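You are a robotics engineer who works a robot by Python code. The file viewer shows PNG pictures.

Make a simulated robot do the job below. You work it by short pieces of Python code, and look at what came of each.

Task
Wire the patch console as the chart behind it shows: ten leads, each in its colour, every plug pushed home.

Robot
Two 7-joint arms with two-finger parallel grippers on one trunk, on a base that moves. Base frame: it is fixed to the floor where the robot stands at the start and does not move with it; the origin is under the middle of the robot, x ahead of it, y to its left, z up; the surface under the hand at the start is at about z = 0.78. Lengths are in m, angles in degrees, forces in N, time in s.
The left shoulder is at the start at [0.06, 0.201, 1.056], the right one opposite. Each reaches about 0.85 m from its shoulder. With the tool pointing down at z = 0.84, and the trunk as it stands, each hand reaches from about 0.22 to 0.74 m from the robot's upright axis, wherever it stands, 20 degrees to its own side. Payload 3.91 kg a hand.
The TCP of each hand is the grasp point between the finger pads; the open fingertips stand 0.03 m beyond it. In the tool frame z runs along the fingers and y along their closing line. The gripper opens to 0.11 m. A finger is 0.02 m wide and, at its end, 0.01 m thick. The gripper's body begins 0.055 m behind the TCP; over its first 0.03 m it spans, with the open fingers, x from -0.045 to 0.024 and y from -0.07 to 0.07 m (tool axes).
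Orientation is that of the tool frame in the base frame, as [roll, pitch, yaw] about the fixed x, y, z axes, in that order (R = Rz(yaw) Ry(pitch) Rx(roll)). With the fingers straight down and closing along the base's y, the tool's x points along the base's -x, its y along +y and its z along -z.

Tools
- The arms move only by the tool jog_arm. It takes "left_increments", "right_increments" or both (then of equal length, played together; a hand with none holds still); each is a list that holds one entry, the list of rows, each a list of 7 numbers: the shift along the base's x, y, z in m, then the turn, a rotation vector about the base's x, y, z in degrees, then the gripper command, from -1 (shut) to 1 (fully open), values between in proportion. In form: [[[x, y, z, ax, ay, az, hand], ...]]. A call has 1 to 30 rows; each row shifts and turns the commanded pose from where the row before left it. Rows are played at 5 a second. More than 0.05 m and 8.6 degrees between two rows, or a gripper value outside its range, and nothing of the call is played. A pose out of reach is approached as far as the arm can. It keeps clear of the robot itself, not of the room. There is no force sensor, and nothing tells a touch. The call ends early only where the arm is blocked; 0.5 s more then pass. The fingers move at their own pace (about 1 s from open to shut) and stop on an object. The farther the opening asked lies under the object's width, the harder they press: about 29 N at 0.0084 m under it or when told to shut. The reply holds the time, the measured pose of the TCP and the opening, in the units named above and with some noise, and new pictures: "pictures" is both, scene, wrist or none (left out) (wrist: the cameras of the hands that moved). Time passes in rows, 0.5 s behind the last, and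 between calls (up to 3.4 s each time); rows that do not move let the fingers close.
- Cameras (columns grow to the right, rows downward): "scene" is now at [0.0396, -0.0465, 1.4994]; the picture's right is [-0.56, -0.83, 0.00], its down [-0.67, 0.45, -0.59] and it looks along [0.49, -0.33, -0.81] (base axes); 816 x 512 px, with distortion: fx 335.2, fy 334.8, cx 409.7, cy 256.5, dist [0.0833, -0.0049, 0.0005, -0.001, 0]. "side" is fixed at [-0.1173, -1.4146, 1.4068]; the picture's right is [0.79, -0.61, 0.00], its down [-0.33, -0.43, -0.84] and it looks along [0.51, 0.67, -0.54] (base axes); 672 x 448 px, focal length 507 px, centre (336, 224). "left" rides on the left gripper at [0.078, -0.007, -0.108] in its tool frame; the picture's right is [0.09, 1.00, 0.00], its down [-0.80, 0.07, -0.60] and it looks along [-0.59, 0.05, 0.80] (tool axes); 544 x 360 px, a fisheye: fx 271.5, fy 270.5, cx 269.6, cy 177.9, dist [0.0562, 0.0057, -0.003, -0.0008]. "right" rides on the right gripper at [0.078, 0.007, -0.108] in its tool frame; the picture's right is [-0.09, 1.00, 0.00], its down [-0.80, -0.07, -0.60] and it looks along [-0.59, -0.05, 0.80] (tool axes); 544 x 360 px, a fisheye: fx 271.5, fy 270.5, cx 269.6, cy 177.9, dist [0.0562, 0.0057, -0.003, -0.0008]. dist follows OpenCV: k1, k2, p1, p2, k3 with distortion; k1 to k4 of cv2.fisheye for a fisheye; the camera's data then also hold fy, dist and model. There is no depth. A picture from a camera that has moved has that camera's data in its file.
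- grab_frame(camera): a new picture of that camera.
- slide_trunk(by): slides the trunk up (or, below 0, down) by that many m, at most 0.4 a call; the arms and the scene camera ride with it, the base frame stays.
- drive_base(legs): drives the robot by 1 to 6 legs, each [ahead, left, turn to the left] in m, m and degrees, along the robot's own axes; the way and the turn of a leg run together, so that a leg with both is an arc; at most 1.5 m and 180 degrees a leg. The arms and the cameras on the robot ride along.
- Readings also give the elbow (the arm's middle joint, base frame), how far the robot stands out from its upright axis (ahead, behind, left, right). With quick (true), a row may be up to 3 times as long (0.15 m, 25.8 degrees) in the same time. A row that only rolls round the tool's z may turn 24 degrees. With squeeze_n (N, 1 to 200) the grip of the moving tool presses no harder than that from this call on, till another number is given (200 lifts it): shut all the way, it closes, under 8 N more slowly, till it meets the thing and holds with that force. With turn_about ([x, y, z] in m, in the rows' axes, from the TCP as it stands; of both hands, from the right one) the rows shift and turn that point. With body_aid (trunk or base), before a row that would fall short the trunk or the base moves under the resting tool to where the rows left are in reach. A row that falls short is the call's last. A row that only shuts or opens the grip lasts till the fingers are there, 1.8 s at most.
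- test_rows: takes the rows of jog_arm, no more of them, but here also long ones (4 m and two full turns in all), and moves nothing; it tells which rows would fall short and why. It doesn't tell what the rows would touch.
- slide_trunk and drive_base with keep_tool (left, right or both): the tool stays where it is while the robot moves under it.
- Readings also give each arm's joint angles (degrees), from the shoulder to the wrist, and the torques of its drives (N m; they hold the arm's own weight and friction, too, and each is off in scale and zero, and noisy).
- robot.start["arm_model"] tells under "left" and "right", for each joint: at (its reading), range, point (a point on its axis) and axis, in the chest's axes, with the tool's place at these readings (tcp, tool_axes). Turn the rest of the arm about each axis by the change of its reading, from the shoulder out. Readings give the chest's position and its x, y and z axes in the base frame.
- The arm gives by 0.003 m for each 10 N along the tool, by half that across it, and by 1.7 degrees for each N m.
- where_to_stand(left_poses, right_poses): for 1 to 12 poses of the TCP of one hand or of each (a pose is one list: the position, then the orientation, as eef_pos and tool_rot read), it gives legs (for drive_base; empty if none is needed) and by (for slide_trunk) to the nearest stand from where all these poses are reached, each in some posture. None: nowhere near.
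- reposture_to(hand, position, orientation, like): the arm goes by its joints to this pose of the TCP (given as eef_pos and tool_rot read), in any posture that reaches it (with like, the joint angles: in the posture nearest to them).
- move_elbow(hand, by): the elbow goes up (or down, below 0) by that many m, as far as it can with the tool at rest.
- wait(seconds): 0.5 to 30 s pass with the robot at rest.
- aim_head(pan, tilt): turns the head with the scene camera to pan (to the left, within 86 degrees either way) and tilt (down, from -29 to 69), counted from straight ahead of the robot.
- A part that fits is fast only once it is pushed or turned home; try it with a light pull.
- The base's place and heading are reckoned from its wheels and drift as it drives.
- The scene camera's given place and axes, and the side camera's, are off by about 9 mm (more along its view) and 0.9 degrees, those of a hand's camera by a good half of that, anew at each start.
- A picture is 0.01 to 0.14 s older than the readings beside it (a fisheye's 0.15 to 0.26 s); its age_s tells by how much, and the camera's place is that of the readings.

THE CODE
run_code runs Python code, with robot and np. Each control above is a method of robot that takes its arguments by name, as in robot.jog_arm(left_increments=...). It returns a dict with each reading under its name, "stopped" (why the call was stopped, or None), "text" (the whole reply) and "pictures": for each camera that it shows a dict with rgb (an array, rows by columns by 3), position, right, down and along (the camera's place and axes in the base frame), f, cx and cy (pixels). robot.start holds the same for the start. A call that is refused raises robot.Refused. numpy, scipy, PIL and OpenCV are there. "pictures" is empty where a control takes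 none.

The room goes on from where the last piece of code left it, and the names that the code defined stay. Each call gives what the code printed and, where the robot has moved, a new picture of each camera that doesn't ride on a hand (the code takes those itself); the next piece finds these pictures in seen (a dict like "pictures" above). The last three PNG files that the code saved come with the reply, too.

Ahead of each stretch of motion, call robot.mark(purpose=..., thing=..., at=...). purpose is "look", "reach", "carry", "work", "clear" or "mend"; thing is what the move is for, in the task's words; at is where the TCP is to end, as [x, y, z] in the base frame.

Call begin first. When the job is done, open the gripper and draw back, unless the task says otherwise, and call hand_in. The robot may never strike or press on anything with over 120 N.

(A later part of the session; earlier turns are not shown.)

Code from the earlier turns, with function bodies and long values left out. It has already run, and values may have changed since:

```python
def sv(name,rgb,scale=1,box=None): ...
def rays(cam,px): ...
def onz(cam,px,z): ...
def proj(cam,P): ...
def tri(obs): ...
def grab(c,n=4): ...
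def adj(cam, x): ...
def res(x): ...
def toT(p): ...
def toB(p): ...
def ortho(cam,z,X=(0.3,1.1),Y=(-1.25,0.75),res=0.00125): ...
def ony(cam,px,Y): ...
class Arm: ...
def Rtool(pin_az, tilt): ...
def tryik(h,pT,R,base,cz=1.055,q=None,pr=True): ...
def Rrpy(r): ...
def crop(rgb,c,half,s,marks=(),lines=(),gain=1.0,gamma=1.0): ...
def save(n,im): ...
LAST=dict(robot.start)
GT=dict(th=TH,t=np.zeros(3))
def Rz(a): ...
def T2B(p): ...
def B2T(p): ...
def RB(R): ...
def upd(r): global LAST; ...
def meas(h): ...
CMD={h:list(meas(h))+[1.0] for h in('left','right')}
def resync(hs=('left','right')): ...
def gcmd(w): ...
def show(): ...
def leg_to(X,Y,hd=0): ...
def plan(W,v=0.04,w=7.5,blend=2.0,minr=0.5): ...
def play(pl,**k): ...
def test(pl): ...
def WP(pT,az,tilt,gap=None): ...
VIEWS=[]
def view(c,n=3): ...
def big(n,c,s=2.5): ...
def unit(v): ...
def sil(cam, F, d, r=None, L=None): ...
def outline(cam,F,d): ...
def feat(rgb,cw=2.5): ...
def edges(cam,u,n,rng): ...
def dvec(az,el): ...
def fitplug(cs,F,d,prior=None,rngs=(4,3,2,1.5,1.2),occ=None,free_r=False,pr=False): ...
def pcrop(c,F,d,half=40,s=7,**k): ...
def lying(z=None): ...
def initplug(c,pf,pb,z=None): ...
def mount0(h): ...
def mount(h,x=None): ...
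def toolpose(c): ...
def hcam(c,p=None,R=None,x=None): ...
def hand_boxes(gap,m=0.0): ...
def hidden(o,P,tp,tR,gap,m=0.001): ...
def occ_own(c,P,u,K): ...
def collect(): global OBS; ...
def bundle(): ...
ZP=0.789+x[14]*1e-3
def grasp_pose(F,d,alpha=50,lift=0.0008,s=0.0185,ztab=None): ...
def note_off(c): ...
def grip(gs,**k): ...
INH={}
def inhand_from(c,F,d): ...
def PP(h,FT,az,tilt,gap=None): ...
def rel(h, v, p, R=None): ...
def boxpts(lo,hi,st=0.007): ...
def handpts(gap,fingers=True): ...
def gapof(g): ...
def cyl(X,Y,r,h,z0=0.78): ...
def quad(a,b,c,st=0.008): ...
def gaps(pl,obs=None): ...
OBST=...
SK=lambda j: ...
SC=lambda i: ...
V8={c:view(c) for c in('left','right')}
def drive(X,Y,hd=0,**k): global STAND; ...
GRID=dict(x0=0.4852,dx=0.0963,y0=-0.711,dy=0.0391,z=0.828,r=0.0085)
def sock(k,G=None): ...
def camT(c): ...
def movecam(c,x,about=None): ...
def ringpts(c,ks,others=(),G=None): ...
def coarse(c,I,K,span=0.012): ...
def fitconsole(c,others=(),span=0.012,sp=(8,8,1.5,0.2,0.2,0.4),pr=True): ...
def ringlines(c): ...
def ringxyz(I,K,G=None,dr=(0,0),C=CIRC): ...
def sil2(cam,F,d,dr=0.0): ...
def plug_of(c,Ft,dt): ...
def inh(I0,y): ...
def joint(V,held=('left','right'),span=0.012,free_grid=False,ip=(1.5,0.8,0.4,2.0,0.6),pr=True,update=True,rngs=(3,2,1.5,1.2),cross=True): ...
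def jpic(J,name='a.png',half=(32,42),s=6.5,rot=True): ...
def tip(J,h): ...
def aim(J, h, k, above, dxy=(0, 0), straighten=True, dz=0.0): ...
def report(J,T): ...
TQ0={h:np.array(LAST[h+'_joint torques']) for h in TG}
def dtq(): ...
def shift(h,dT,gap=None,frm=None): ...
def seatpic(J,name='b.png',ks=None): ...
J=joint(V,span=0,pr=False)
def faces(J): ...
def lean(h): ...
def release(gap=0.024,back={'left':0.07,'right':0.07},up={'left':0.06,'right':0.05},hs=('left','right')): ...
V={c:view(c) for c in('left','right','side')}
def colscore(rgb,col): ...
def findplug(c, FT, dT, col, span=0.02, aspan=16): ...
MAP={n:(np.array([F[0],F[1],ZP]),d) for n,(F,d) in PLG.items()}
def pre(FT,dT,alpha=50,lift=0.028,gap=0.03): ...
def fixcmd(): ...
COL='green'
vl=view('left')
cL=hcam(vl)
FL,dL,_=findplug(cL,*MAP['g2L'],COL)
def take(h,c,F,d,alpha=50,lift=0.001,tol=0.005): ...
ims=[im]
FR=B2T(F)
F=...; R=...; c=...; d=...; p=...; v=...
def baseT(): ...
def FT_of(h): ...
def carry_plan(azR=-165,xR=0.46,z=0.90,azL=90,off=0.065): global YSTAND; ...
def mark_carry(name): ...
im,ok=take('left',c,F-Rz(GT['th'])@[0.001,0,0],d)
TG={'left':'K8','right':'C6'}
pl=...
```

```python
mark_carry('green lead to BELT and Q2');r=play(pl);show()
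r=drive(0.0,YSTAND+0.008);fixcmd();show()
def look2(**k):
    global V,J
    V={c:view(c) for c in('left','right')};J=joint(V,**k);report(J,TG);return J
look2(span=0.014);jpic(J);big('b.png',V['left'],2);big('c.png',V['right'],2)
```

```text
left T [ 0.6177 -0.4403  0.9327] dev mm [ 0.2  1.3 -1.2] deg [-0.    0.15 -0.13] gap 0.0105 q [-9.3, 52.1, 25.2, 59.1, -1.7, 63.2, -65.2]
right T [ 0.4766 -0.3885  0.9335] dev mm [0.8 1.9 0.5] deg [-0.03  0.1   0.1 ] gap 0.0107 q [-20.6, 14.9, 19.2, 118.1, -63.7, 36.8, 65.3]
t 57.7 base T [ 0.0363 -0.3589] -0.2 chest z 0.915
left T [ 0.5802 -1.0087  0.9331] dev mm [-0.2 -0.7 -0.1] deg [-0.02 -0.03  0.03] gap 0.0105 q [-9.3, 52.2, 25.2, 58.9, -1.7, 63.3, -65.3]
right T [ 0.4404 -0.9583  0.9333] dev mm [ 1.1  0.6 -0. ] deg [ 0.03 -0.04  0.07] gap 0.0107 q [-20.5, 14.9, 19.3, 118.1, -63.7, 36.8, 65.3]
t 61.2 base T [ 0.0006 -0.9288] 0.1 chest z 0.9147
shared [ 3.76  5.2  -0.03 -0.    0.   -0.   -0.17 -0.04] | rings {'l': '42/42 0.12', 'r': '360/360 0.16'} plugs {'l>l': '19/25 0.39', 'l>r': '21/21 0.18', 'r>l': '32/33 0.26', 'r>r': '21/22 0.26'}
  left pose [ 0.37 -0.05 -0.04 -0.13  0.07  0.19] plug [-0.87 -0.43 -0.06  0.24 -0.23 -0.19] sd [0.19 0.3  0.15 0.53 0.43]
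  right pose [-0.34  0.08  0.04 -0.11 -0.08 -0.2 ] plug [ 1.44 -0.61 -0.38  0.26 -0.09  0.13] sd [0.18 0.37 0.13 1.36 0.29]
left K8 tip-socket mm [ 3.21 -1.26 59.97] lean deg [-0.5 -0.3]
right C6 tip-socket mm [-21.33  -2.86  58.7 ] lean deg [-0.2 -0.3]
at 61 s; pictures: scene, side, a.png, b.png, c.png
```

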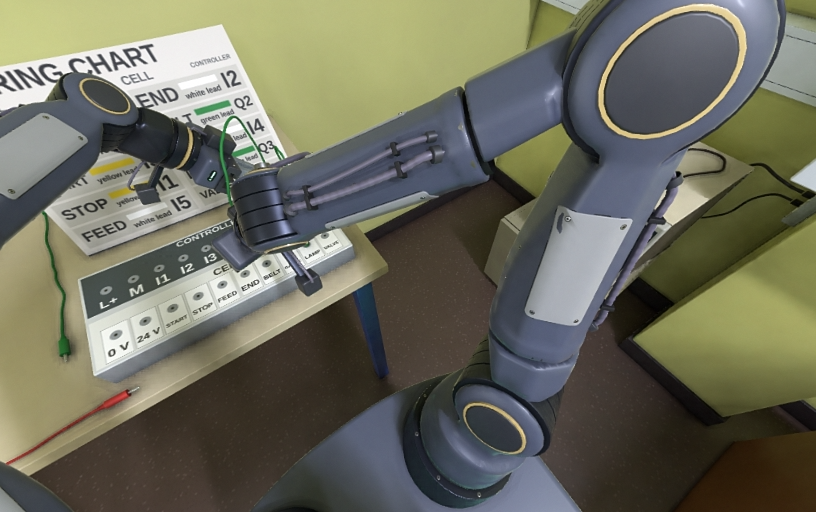

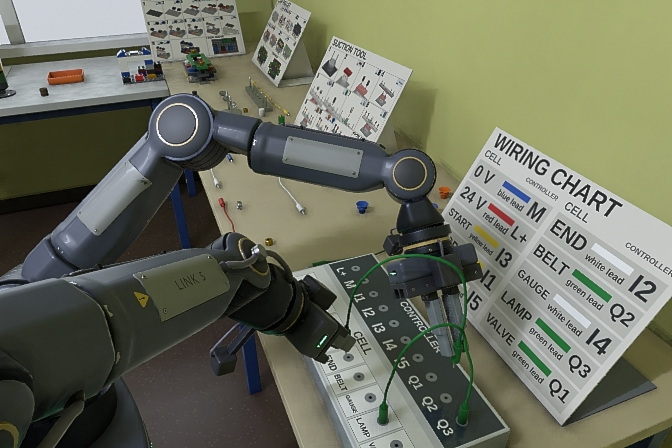

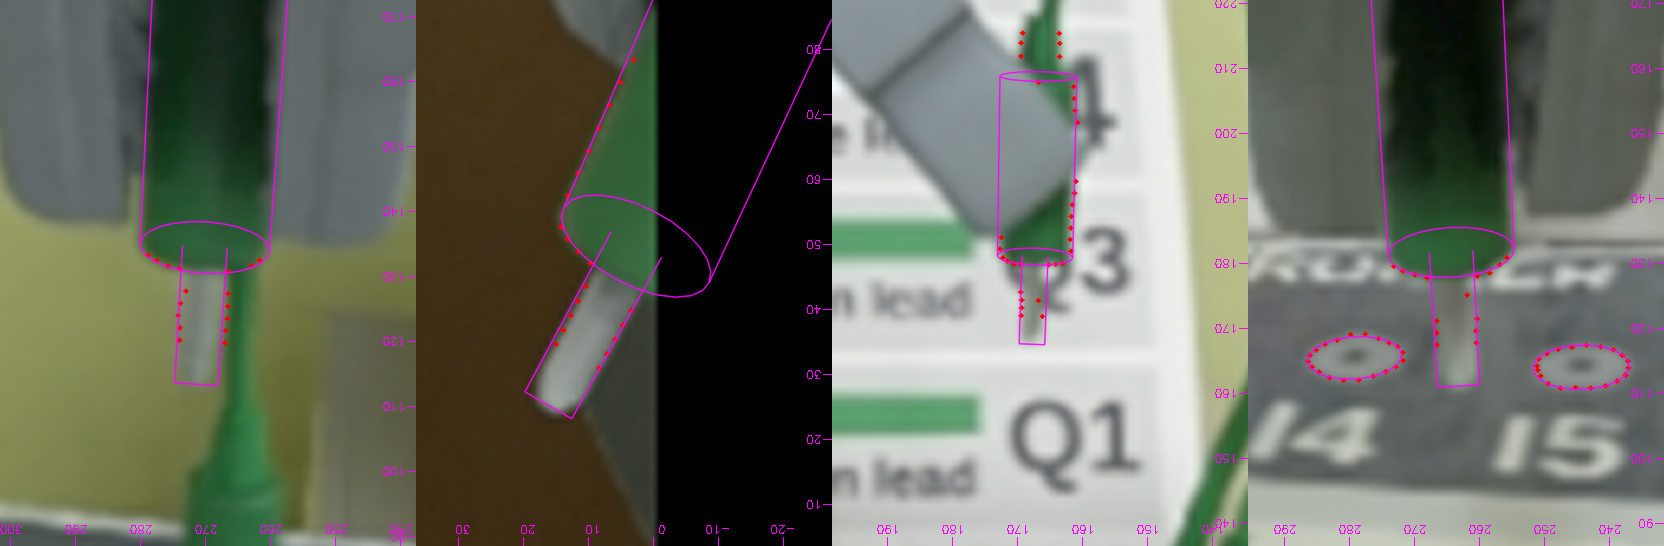

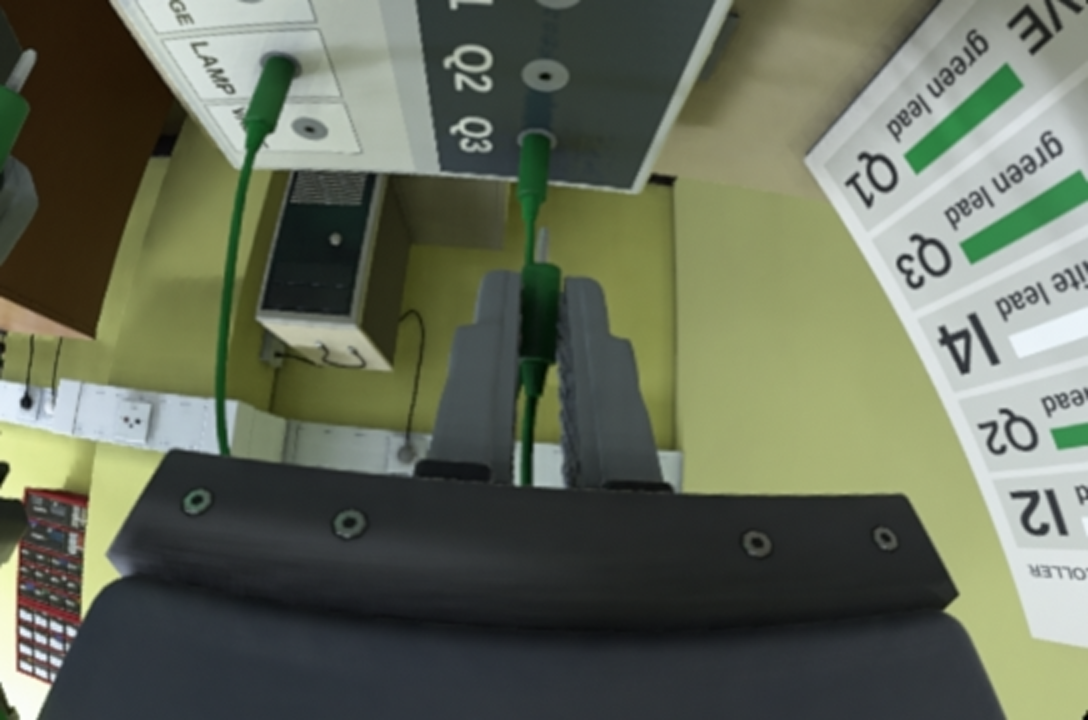

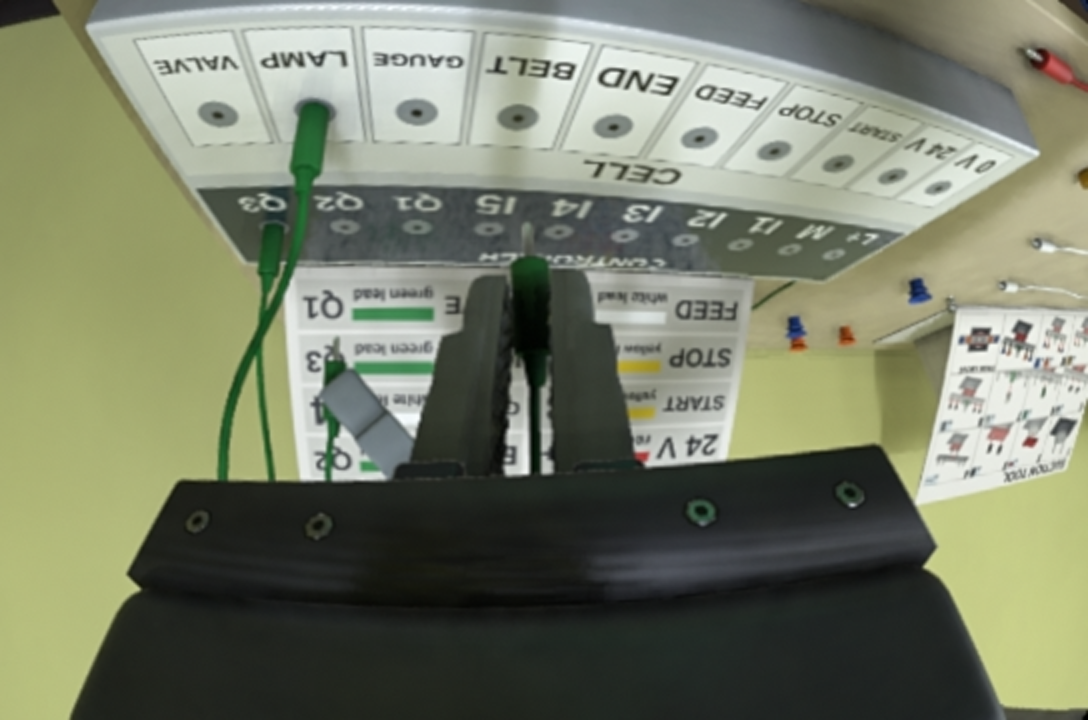

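```python
for h in INH: INH[h]=J['inh'][h]
pl=plan({h:[aim(J,h,TG[h],0.003)] for h in TG},v=0.016,blend=3);r=play(pl);show()
for i in range(3):
    V={c:view(c,1) for c in('left','right')};J=joint(V,span=0.003,pr=False);report(J,TG);print(V['left']['age_s'],V['left']['position'])
look2(span=0);jpic(J)
```

```text
left T [ 0.5803 -1.0029  0.8751] dev mm [-0.2 -1.1 -1.3] deg [ 0.06  0.22 -0.08] gap 0.0105 q [-6.8, 54.5, 24.9, 65.4, -2.2, 55.5, -68.2]
right T [ 0.4644 -0.9501  0.8774] dev mm [ 0.1  0.9 -0.1] deg [ 0.11 -0.07 -0.07] gap 0.0107 q [-21.7, 23.1, 13.1, 119.9, -80.9, 30.0, 80.9]
t 63.3 base T [ 0.0044 -0.9232] 0.07 chest z 0.9147
left K8 tip-socket mm [-0.23 -0.09  3.09] lean deg [-0.   0.8]
right C6 tip-socket mm [-1.25  0.49  2.87] lean deg [-0.9  0. ]
0.166 [ 0.3052 -1.008   0.9092]
left K8 tip-socket mm [-0.22 -0.1   3.11] lean deg [-0.   0.8]
right C6 tip-socket mm [-1.22  0.5   2.87] lean deg [-0.9  0.1]
0.166 [ 0.3052 -1.008   0.9092]
left K8 tip-socket mm [-0.29 -0.14  3.1 ] lean deg [-0.1  0.7]
right C6 tip-socket mm [-1.24  0.47  2.87] lean deg [-0.9  0. ]
0.166 [ 0.3052 -1.008   0.9092]
shared [-0.   -0.01 -0.    0.09  0.   -0.   -0.12  0.02] | rings {'l': '101/101 0.13', 'r': '246/247 0.20'} plugs {'l>l': '18/19 0.40', 'l>r': '34/38 0.29', 'r>l': '40/40 0.28', 'r>r': '24/25 0.40'}
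  left pose [ 0.05  0.34  0.76 -0.23  0.06  0.25] plug [-0.32  0.2   0.16  0.72  0.15 -0.02] sd [0.15 0.22 0.21 0.52 0.4 ]
  right pose [-0.05 -0.34 -0.64 -0.18 -0.06 -0.28] plug [-0.11  0.3   0.08  0.95  0.18  0.  ] sd [0.09 0.2  0.11 0.81 0.31]
left K8 tip-socket mm [-0.27 -0.12  3.1 ] lean deg [-0.1  0.8]
right C6 tip-socket mm [-1.24  0.47  2.85] lean deg [-0.9  0. ]
at 63 s; pictures: scene, side, a.png
```

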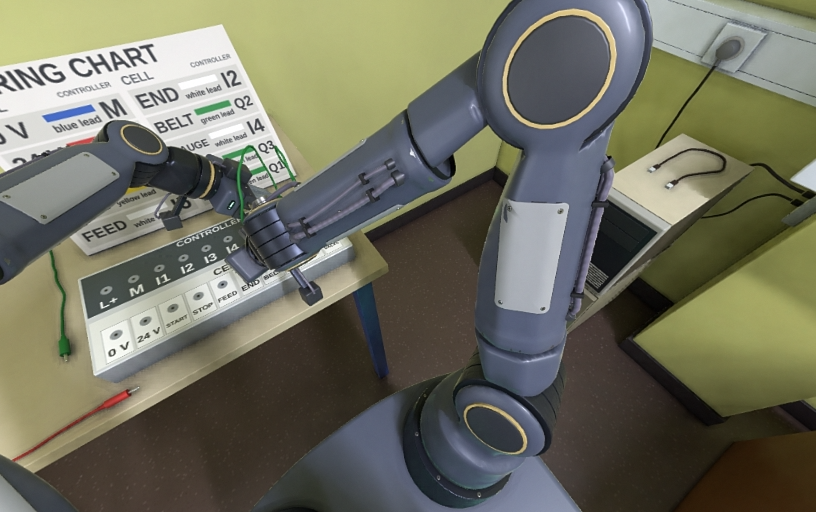

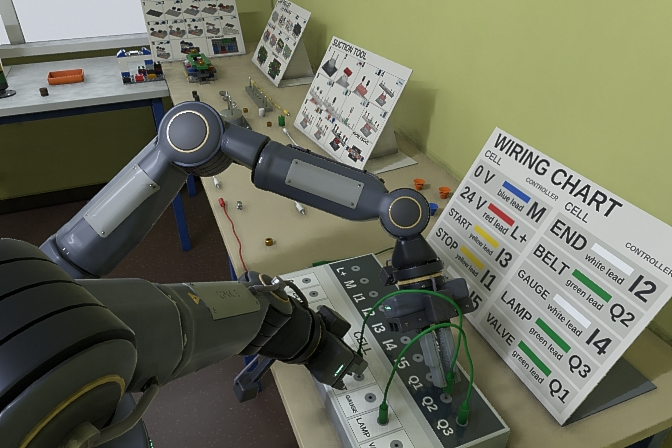

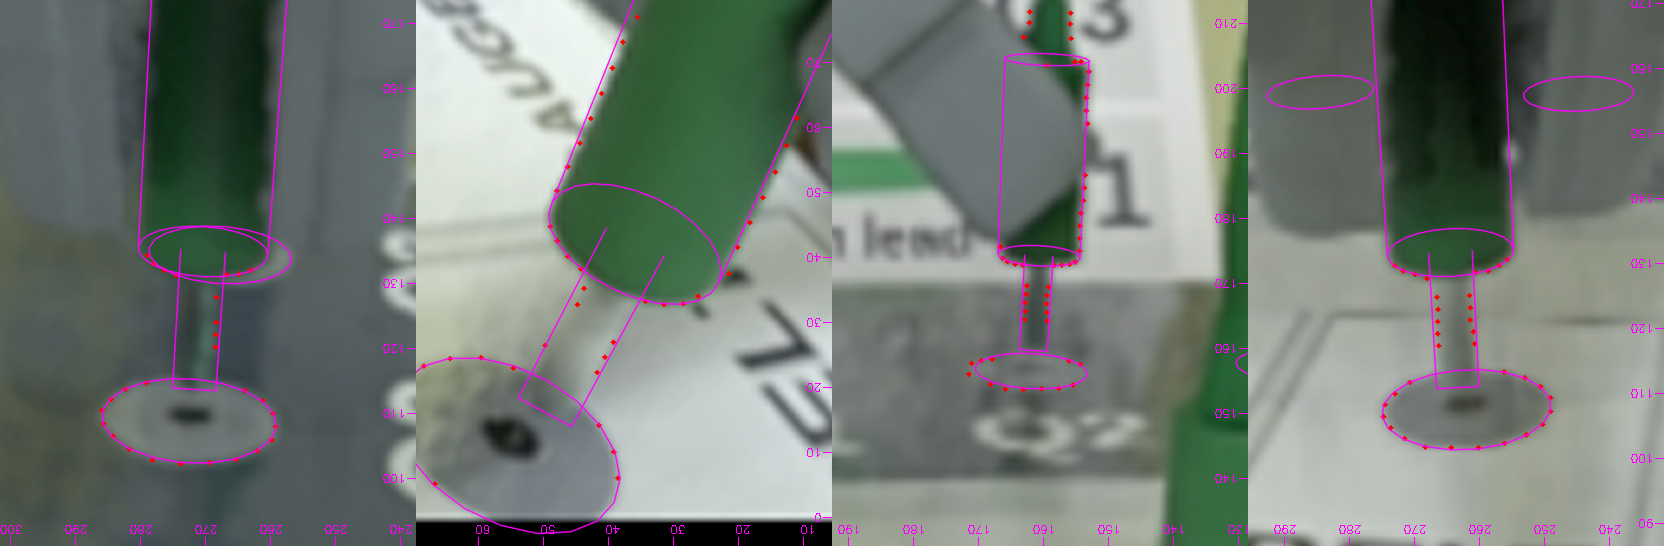

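```python
upd(robot.wait(seconds=0.5));look2(span=0,pr=False);print(LAST['time'])
```

```text
left K8 tip-socket mm [-0.24 -0.16  3.28] lean deg [-0.   0.8]
right C6 tip-socket mm [-1.1   0.44  3.06] lean deg [-0.8  0.1]
63.8
at 64 s; pictures: scene, side
```

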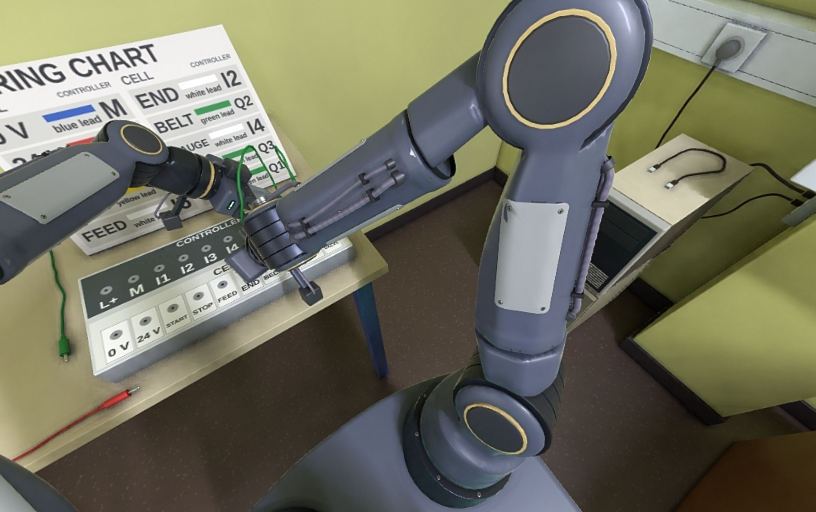

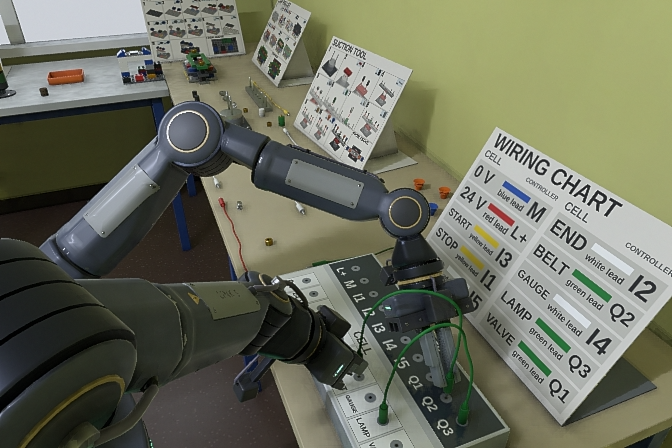

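```python
def enter(name,hs=None):
    global TQ0
    hs=hs or list(TG);TQ0={h:np.array(LAST[h+'_joint torques']) for h in TG}
    robot.mark(purpose='work',thing='push home the plugs of the '+name,at=[float(a) for a in aim(J,hs[-1],TG[hs[-1]],-0.014)[0]])
    play(plan({h:[aim(J,h,TG[h],0.001,straighten=False),aim(J,h,TG[h],-0.005,straighten=False)] for h in hs},v=0.002,blend=1,minr=[1.5,1]));dtq()
    look2(span=0,pr=False)
    return all(tip(J,h)[2]-GRID['z']<-0.0025 and np.linalg.norm((tip(J,h)-sock(TG[h]))[:2])<0.0013 for h in hs)
def home(hs=None):
    global J,V
    hs=hs or list(TG)
    play(plan({h:[shift(h,[0,0,-0.0155])] for h in hs},v=0.004,blend=1));dtq()
    V={c:view(c) for c in('left','right')};J=joint(V,span=0,pr=False);faces(J)
    return {h:plug_of(J['C'][h],*INH[h])[0][2]-GRID['z'] for h in hs}
def pull(z,hs=None):
    global J,V
    hs=hs or list(TG)
    play(plan({h:[shift(h,[0,0,0.0065+z[h]+0.0013])] for h in hs},v=0.004,blend=1));dtq()
    V={c:view(c) for c in('left','right')};J=joint(V,span=0,pr=False);faces(J);seatpic(J)
ok=enter('green lead, BELT and Q2');jpic(J);print(ok)
if ok:
    z=home();seatpic(J,'c.png')
    if max(z.values())<0.001: pull(z)
```

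```text
left dtq [-0.52  1.7  -0.38  0.19 -0.13 -0.27  0.04]
right dtq [-0.3   1.59 -0.06  0.88  0.35 -0.07 -0.02]
left K8 tip-socket mm [-0.17 -0.07 -3.51] lean deg [-0.5  0.7]
right C6 tip-socket mm [-0.12  0.1  -3.38] lean deg [-0.9  0.2]
True
left dtq [ 1.05  8.35 -2.71  3.13 -0.91  0.   -0.08]
right dtq [ 0.28  7.26 -1.43  5.13  1.15 -0.46 -0.02]
left K8 face-socket mm [-0.27 -0.38 -0.03]
right C6 face-socket mm [ 0.5   0.08 -0.01]
left dtq [-1.5  -0.61  0.57 -0.25  0.16 -0.41  0.02]
right dtq [ 0.35 -0.62 -0.05 -0.65 -0.15  0.12  0.01]
left K8 face-socket mm [-0.25 -0.45 -0.23]
right C6 face-socket mm [0.54 0.08 0.02]
at 67 s; pictures: scene, side, a.png, c.png, b.png
```

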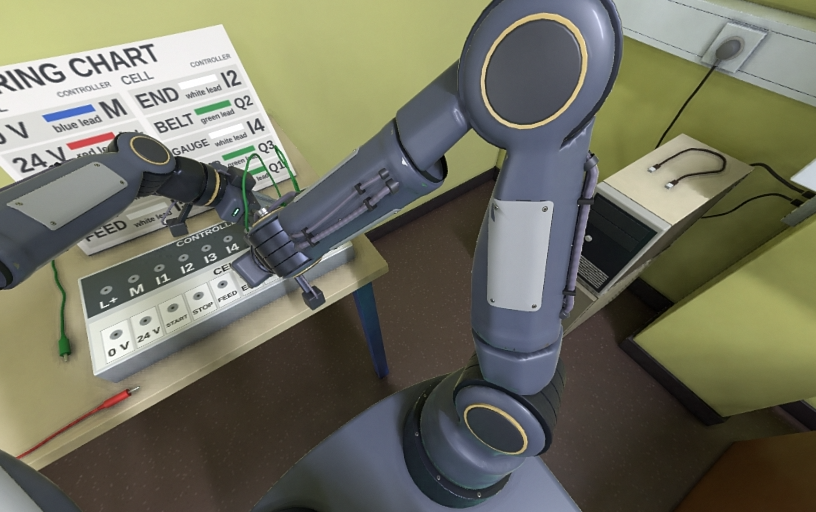

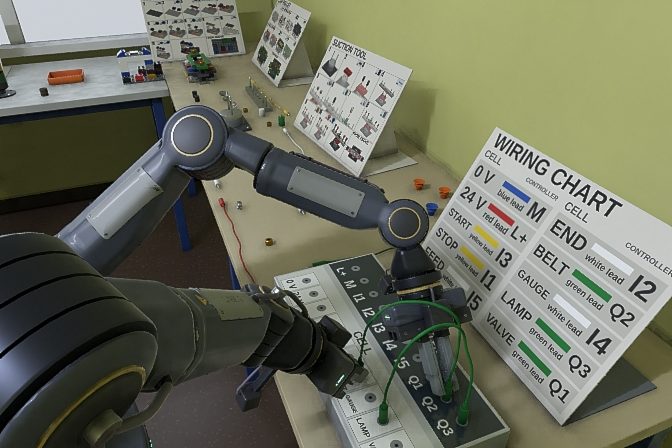

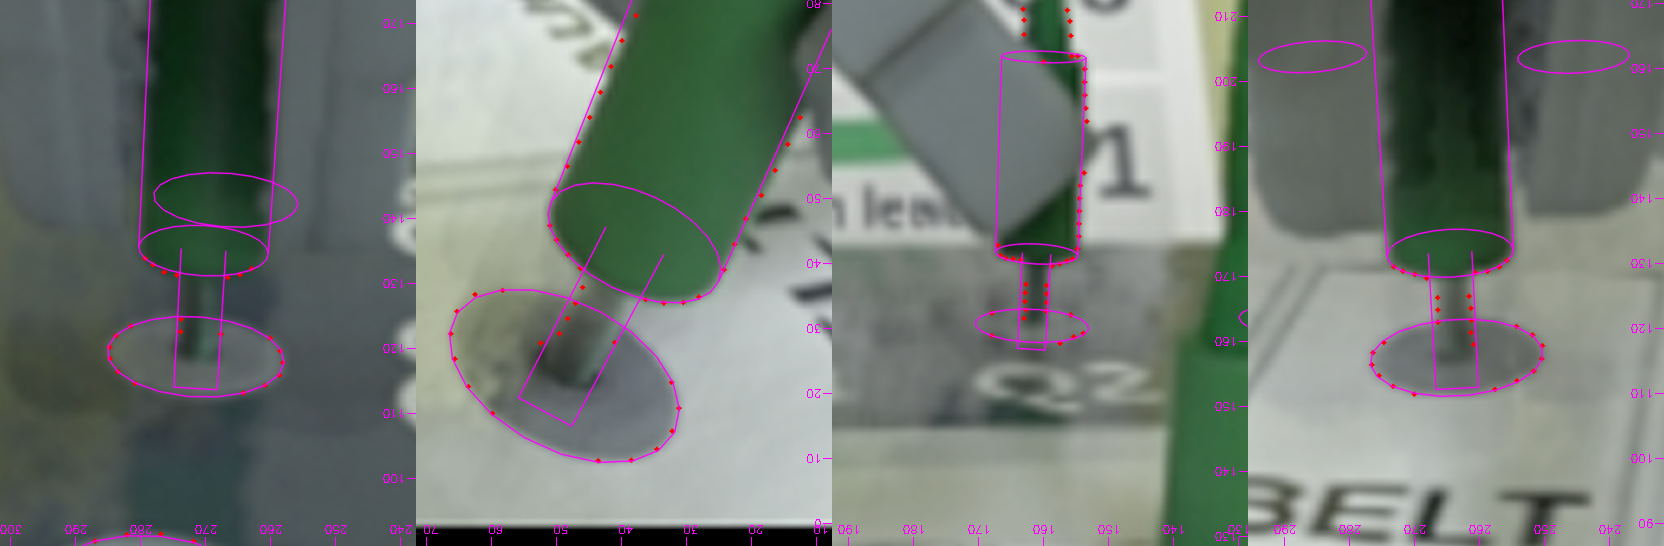

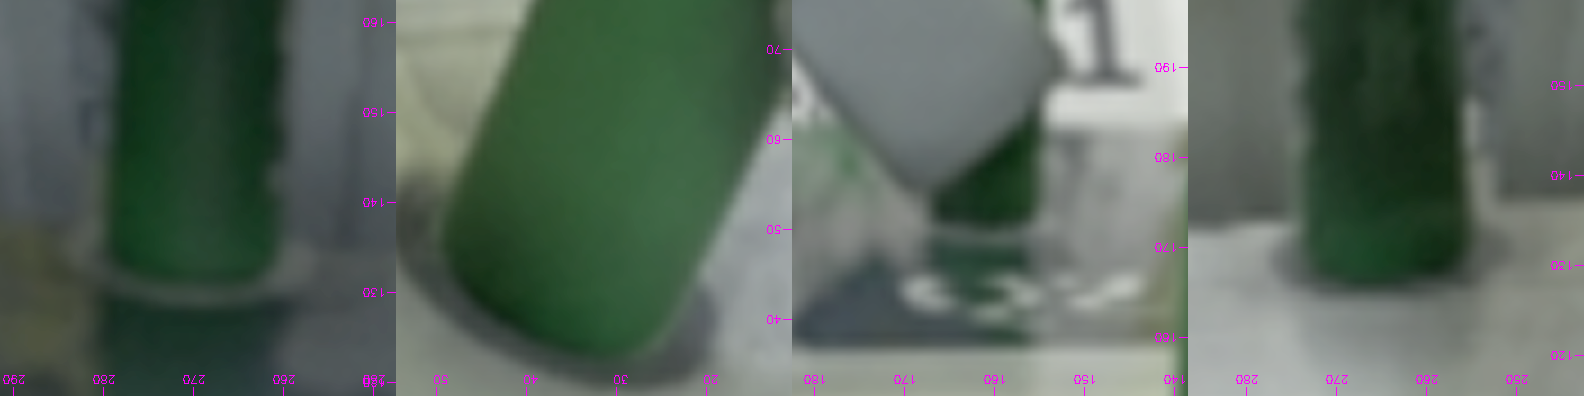

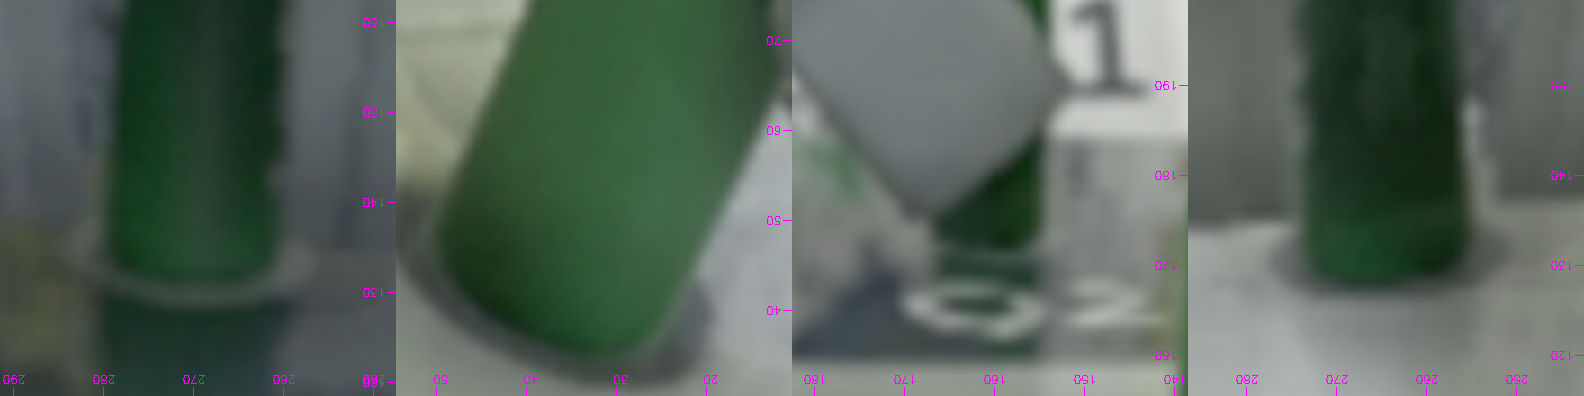

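```python
release();show()
vv=[v for v in VIEWS if v['name']=='right' and 45<v['time']<46][0];GTn=dict(GT);GT.update(vv['GT']);c=hcam(vv)
F,d=initplug(c,(8,138.5),(26,134));F,d,_=fitplug([c],F,d,lying(),free_r=True,pr=True);G3F=(B2T(F)+[0.0025,-0.0028,0],d@Rz(GT['th']));i1=pcrop(c,F,d,25,8)
F,d=initplug(c,(428,90),(394,89));F,d,_=fitplug([c],F,d,lying(),free_r=True,pr=True)
print('chart BL, foot back, wedge',B2T(onz(c,[(178.5,57.5),(35,93.5),(56,33)],0.781)),'cup2',B2T(onz(c,[(29,222)],0.801)))
GT.update(V8['left']['GT']);c=hcam(V8['left']);F,d=initplug(c,(437.5,159.5),(424,158.5));F,d,_=fitplug([c],F,d,lying(),free_r=True,pr=True);i2=pcrop(c,F,d,25,8)
print('cups',B2T(onz(c,[(1083/2.5,369/2.5),(1256/2.5,299/2.5),(1221/2.5,351/2.5),(922/2.5,286/2.5)],0.801)))
GT.update(GTn);save('a.png',np.hstack([i1,i2]));print(G3F)
for base in[(0.08,-0.54),(0.10,-0.54),(0.07,-0.42)]:
  for al in (45,50):
    p,R=grasp_pose(np.array([0.927,-0.615,ZP]),dvec(np.radians(-12),0),al)
    tryik('right',p,R,base,0.915,q=np.radians([-10,65,0,50,-20,40,-120]))
```

```text
left T [ 0.5802 -0.9324  0.9209] dev mm [ 0.1 -0.3  0.5] deg [-0.04  0.29 -0.14] gap 0.0244 q [-0.2, 47.2, 26.7, 66.3, -0.7, 63.3, -71.7]
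right T [ 0.3989 -0.9692  0.9111] dev mm [ 0.9  1.7 -0.6] deg [ 0.09  0.03 -0.07] gap 0.0237 q [-23.3, 9.5, 17.2, 128.6, -68.3, 33.5, 73.8]
t 70.0 base T [ 0.0045 -0.9238] 0.09 chest z 0.9152
F [ 0.912  -0.6106  0.7859] d [ 1.      0.0068 -0.0002] r,L 7.51 23.74 [(33, 0.21)]
F [ 0.5225 -0.6145  0.7859] d [-1.     -0.0024  0.0005] r,L 5.76 26.88 [(37, 0.11)]
chart BL, foot back, wedge [[ 0.7215 -0.6652  0.781 ]
 [ 0.8975 -0.664   0.781 ]
 [ 0.8978 -0.7513  0.781 ]] cup2 [[ 0.8426 -0.5239  0.801 ]]
F [ 0.9253 -0.6157  0.7859] d [ 0.9997 -0.0255 -0.0004] r,L 5.32 27.54 [(39, 0.09)]
cups [[ 0.8533 -0.5297  0.801 ]
 [ 0.8852 -0.4082  0.801 ]
 [ 0.9228 -0.4715  0.801 ]
 [ 0.705  -0.4584  0.801 ]]
(array([ 0.9145, -0.6134,  0.7859]), array([ 1.    ,  0.0068, -0.0002]))
right [ -17.   82.  -11.   22.  -37.   44. -138.] err 0.0000 elbow [ 0.46 -0.67  1.  ] wrist [ 0.75 -0.58  0.95]
right [ -20.   79.  -17.   32.  -41.   35. -128.] err 0.0000 elbow [ 0.45 -0.66  1.02] wrist [ 0.74 -0.58  0.94]
right [ -19.   75.  -14.   36.  -39.   39. -131.] err 0.0000 elbow [ 0.47 -0.67  1.03] wrist [ 0.75 -0.58  0.95]
right [ -23.   74.  -21.   43.  -43.   31. -122.] err 0.0000 elbow [ 0.46 -0.65  1.05] wrist [ 0.74 -0.58  0.94]
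right [  -6.   74.   -7.   29.  -36.   37. -147.] err 0.0000 elbow [ 0.45 -0.62  1.01] wrist [ 0.75 -0.58  0.95]
right [  -9.   72.  -13.   38.  -40.   28. -138.] err 0.0000 elbow [ 0.45 -0.61  1.03] wrist [ 0.74 -0.58  0.94]
at 70 s; pictures: scene, side, a.png
```

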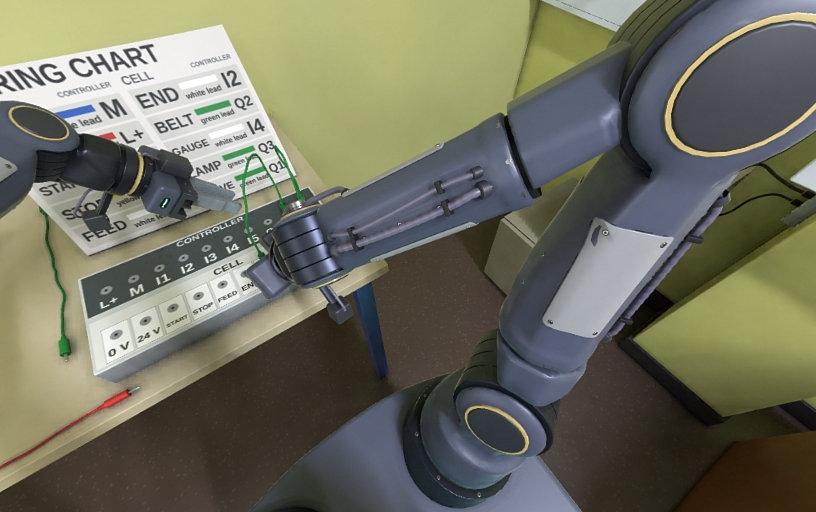

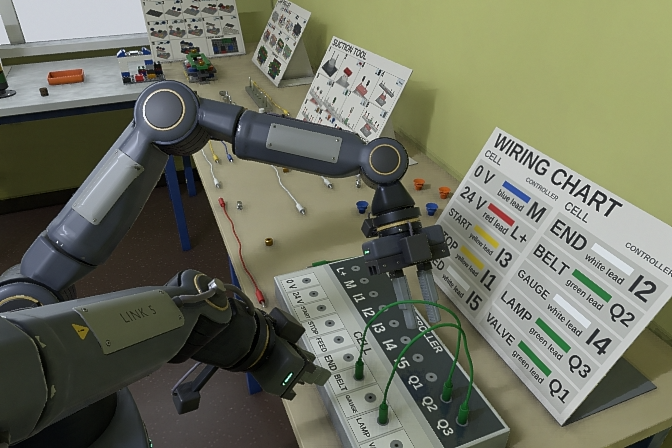

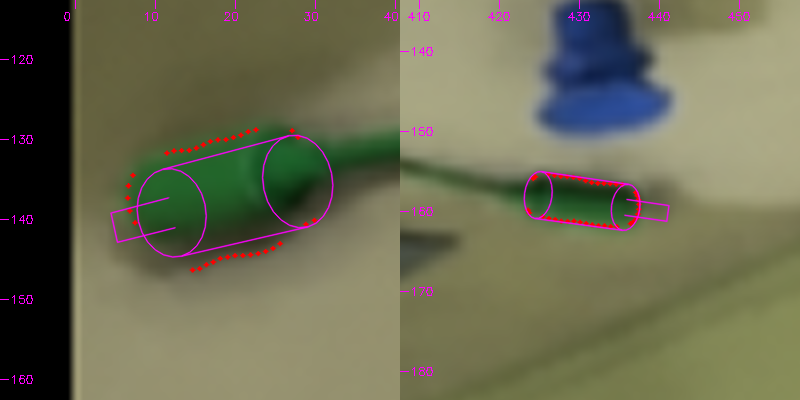

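```python
OBST['cup2']=cyl(0.85,-0.53,0.015,0.021);OBST['cup3']=cyl(0.885,-0.408,0.015,0.021);OBST['cup4']=cyl(0.923,-0.471,0.015,0.021)
OBST['wiring']=np.vstack([quad((0.726,-0.677,0.785),(0.726,-1.097,0.785),(0.875,-0.679,1.052)),quad((0.726,-0.76,0.785),(0.90,-0.76,0.785),(0.84,-0.76,0.99))]);OBST['wall']=quad((0.99,-1.1,0.78),(0.99,0.7,0.78),(0.99,-1.1,1.3),0.015)
G3=np.array([0.925,-0.621,ZP]);D3=dvec(np.radians(-15),0)
robot.mark(purpose='reach',thing='third green lead, far plug',at=[float(a) for a in pre(G3,D3,lift=0.001)[0]])
r=drive(0.10,-0.545);fixcmd();show()
def Rzx(z,x): z=unit(z);x=unit(np.array(x)-(np.array(x)@z)*z);return np.array([x,np.cross(z,x),z]).T
pg=pre(G3+[0,0.006,0],D3,lift=0.028,gap=0.036)
W={'right':[(T2B([0.62,-0.60,0.94]),RB(Rzx([0.7,0,-0.75],[0,-1,0])),gcmd(0.036)),WP([0.78,-0.56,0.89],-18,48),WP([0.85,-0.575,0.85],-15,50),pg],
   'left':[WP([0.58,-0.37,0.925],90,-40,0.04),WP([0.54,-0.35,0.925],90,-40),None,None]}
pl=plan(W,blend=2.5);test(pl);gaps(pl)
```

```text
left T [ 0.6756 -0.5485  0.9212] dev mm [0.2 0.2 0.1] deg [-0.07 -0.01 -0.02] gap 0.0244 q [-0.3, 47.2, 26.7, 66.4, -0.7, 63.2, -71.7]
right T [ 0.4936 -0.5849  0.9114] dev mm [ 1.   0.6 -0.3] deg [-0.   -0.02  0.04] gap 0.0237 q [-23.4, 9.4, 17.2, 128.8, -68.4, 33.5, 74.1]
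t 72.5 base T [ 0.0993 -0.5402] -0.11 chest z 0.9149
27 rows: every row is in reach
{'hands': (0.0864, 4), 'r:cup2': (0.0327, 23), 'r:wiring': (0.0246, 26)}
at 73 s; pictures: scene, side
```

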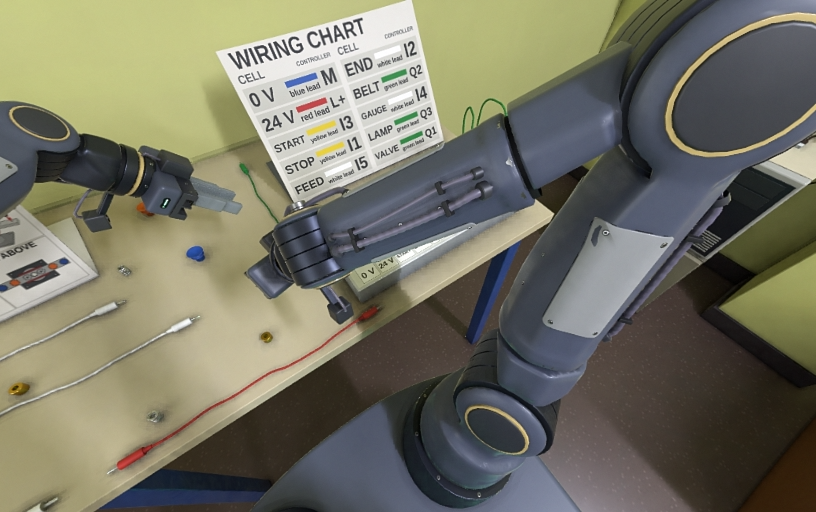

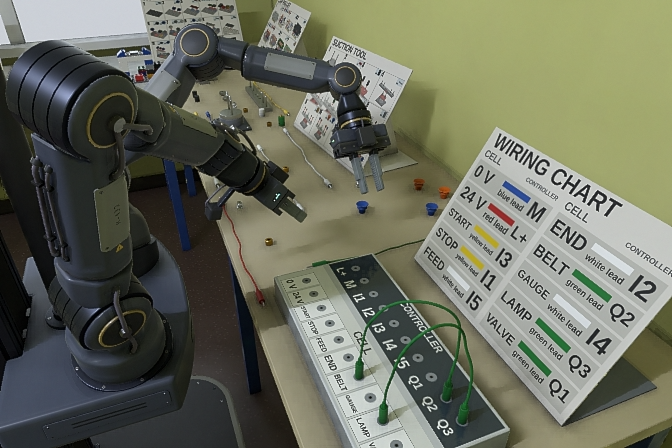

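```python
V={c:view(c) for c in('left','right')};J=joint(V,held=(),span=0.012);gaps(pl)
big('b.png',V['left'],2)
if np.abs(J['x'][:2]).max()<10:
    r=play(pl);show()
    v=view('right');c=hcam(v);F,d,info=findplug(c,G3,[1,0,0],'green');save('a.png',pcrop(c,F,d,(50,55),6));big('b.png',v,2)
```

```text
shared [ 1.69 -5.86  0.1  -0.11  0.   -0.   -0.12 -0.1 ] | rings {'l': '80/80 0.20', 'r': '103/103 0.14'} plugs {}
  left pose [ 0.63 -0.54  0.12 -0.07  0.04  0.18] plug [ 0.  0.  0. -0.  0.  0.] sd [1.5 0.8 0.4 2.  0.6]
  right pose [-0.62  0.5  -0.26 -0.18  0.02 -0.1 ] plug [0. 0. 0. 0. 0. 0.] sd [1.5 0.8 0.4 2.  0.6]
{'hands': (0.0864, 4), 'r:wiring': (0.0195, 26), 'r:cup2': (0.0329, 26)}
left T [ 0.5418 -0.3555  0.9231] dev mm [ 0.4  0.4 -1.9] deg [-0.2   0.08 -0.18] gap 0.0404 q [33.1, 18.4, 30.9, 97.4, 11.7, 68.2, -98.0]
right T [ 0.8951 -0.6096  0.8296] dev mm [ 0.7  2.1 -3.3] deg [-0.22  0.16 -0.32] gap 0.0357 q [-12.4, 72.2, 15.8, 41.5, -82.1, 47.3, -111.7]
t 78.4 base T [ 0.1008 -0.547 ] -0.02 chest z 0.9155
F [ 0.9253 -0.6243  0.7859] d [ 1.     -0.0018 -0.0009] r,L 5.63 27.29 [(39, 0.18)]
  score 0.97 off map mm [ 0.3 -3.3]
at 78 s; pictures: scene, side, a.png, b.png
```

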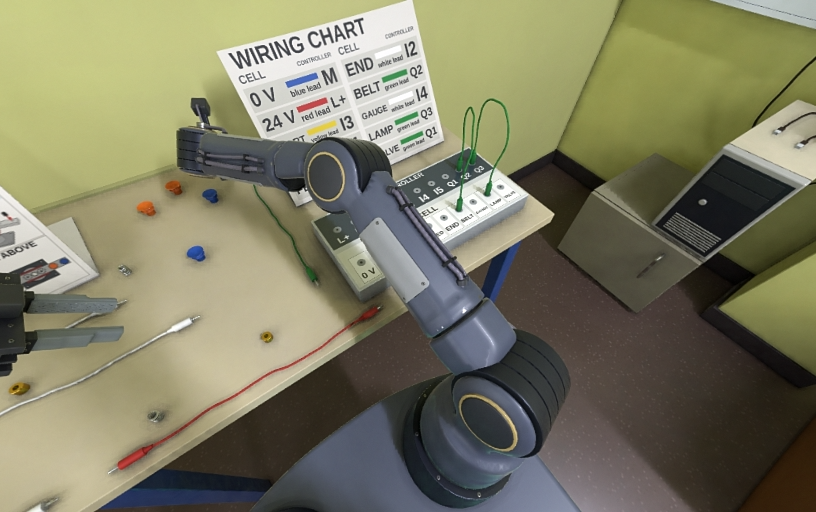

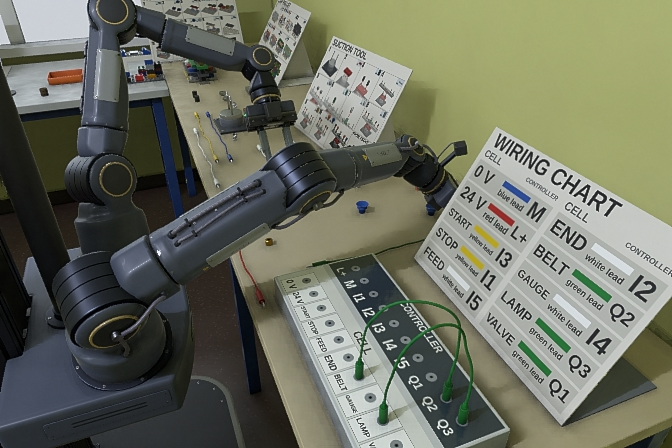

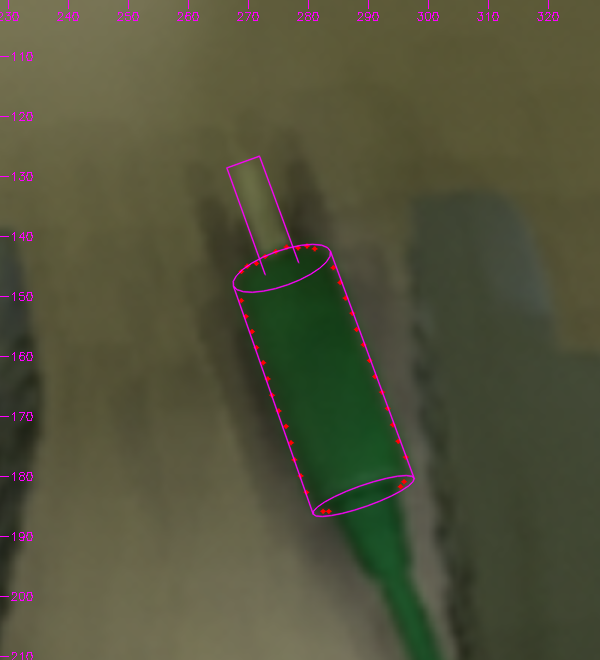

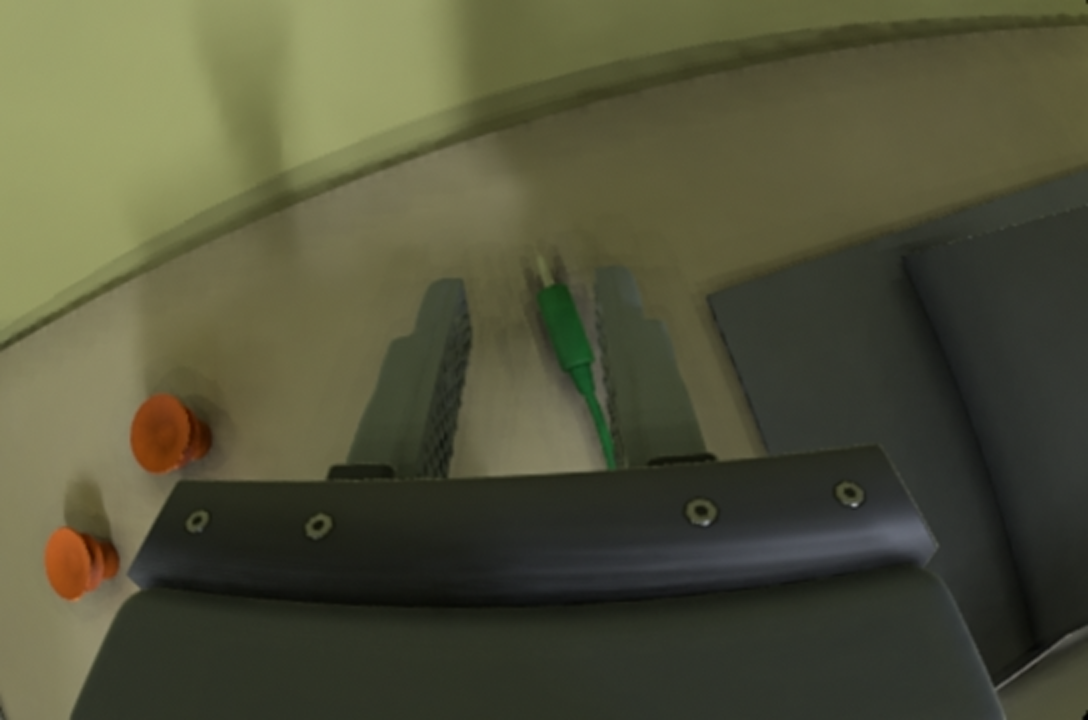

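```python
dg=Rz(GT['th'])@D3;Fg=F-0.0185*d+0.0185*dg
p,R=grasp_pose(Fg,dg,50,0.001);p,R=rel('right',c,p,R);pl=plan({'right':[(p,R,None)]},v=0.012,blend=2);gaps(pl)
play(pl);show()
c2=hcam(view('right'));F2,d2,info=fitplug([c2],F,d,lying(),occ=occ_own,free_r=True,pr=True);Ft,dt=inhand_from(c2,F2,d2);print(Ft,dt,Ft-0.0185*dt);i1=pcrop(c2,F2,d2,(45,55),6)
if abs((Ft-0.0185*dt)[1])<0.004:
    grip({'right':-1});print(LAST['right_finger_gap'])
    m=Ft-0.0185*dt;m[1]=0;dt=np.array([np.sin(np.radians(40)),0,np.cos(np.radians(40))]);INH['right']=(m+0.019*dt,dt)
    c3=hcam(view('right'));c3['edgepts']=[];save('a.png',np.hstack([i1,pcrop(c3,*plug_of(c3,*INH['right']),(45,55),6,gamma=0.7)]))
```

```text
{'hands': (0.1956, 0), 'r:wiring': (0.0164, 4), 'r:cup2': (0.0089, 4)}
left T [ 0.5419 -0.3556  0.9231] dev mm [ 0.6  0.4 -1.9] deg [-0.3  -0.   -0.01] gap 0.0404 q [33.1, 18.4, 30.9, 97.3, 11.7, 68.2, -98.0]
right T [ 0.8933 -0.6202  0.8064] dev mm [ 0.9  1.6 -1.8] deg [-0.06  0.03  0.17] gap 0.0357 q [-10.9, 72.0, 13.8, 45.4, -84.3, 43.6, -107.5]
t 79.6 base T [ 0.1008 -0.547 ] -0.02 chest z 0.9155
F [ 0.9232 -0.624   0.7859] d [ 1.      0.0058 -0.0006] r,L 5.91 27.05 [(32, 0.3)]
[ 0.0036 -0.0039  0.0373] [ 0.618  -0.2575  0.7428] [-0.0078  0.0009  0.0236]
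0.0108
at 81 s; pictures: scene, side, a.png
```

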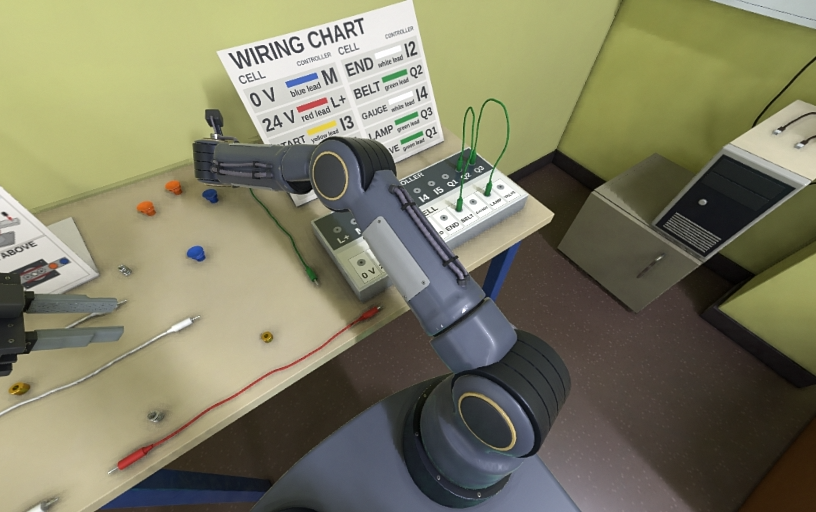

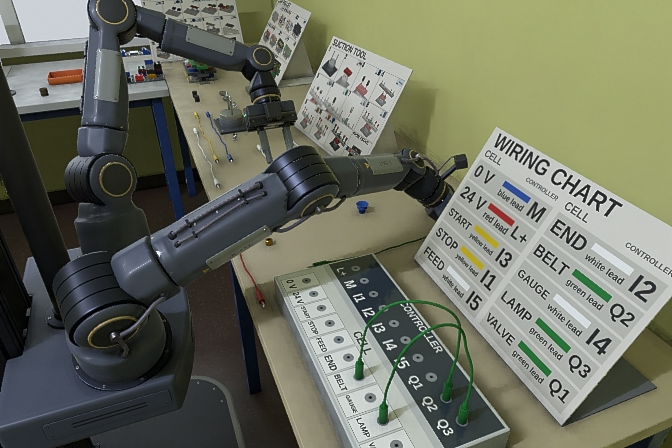

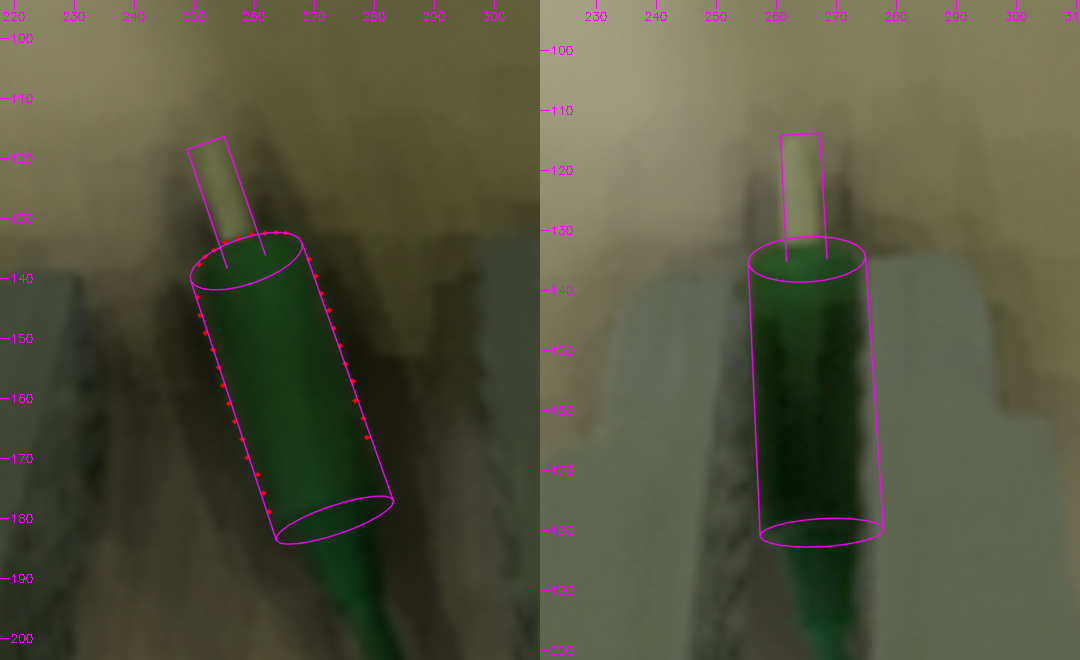

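```python
F0=FT_of('right');print(F0)
W={'right':[PP('right',F0+[-0.006,0.008,0.03],-15,50),PP('right',[0.895,-0.585,0.89],-17,50),PP('right',[0.84,-0.575,0.99],-22,52),PP('right',[0.74,-0.60,1.09],-35,56),PP('right',[0.63,-0.64,1.15],-50,60),PP('right',[0.59,-0.66,1.22],-55,60)],
   'left':[None,None,None,None,WP([0.54,-0.40,0.925],90,-40),WP([0.54,-0.47,0.925],90,-40)]}
pl=plan(W,v=[0.02,0.035,0.04,0.04,0.03,0.018],blend=3);test(pl);gaps(pl)
```

```text
[ 0.9235 -0.6299  0.7871]
22 rows: every row is in reach
{'hands': (0.14, 6), 'r:wiring': (0.0137, 1), 'r:cup2': (0.0121, 0)}
at 81 s; pictures: scene, side
```

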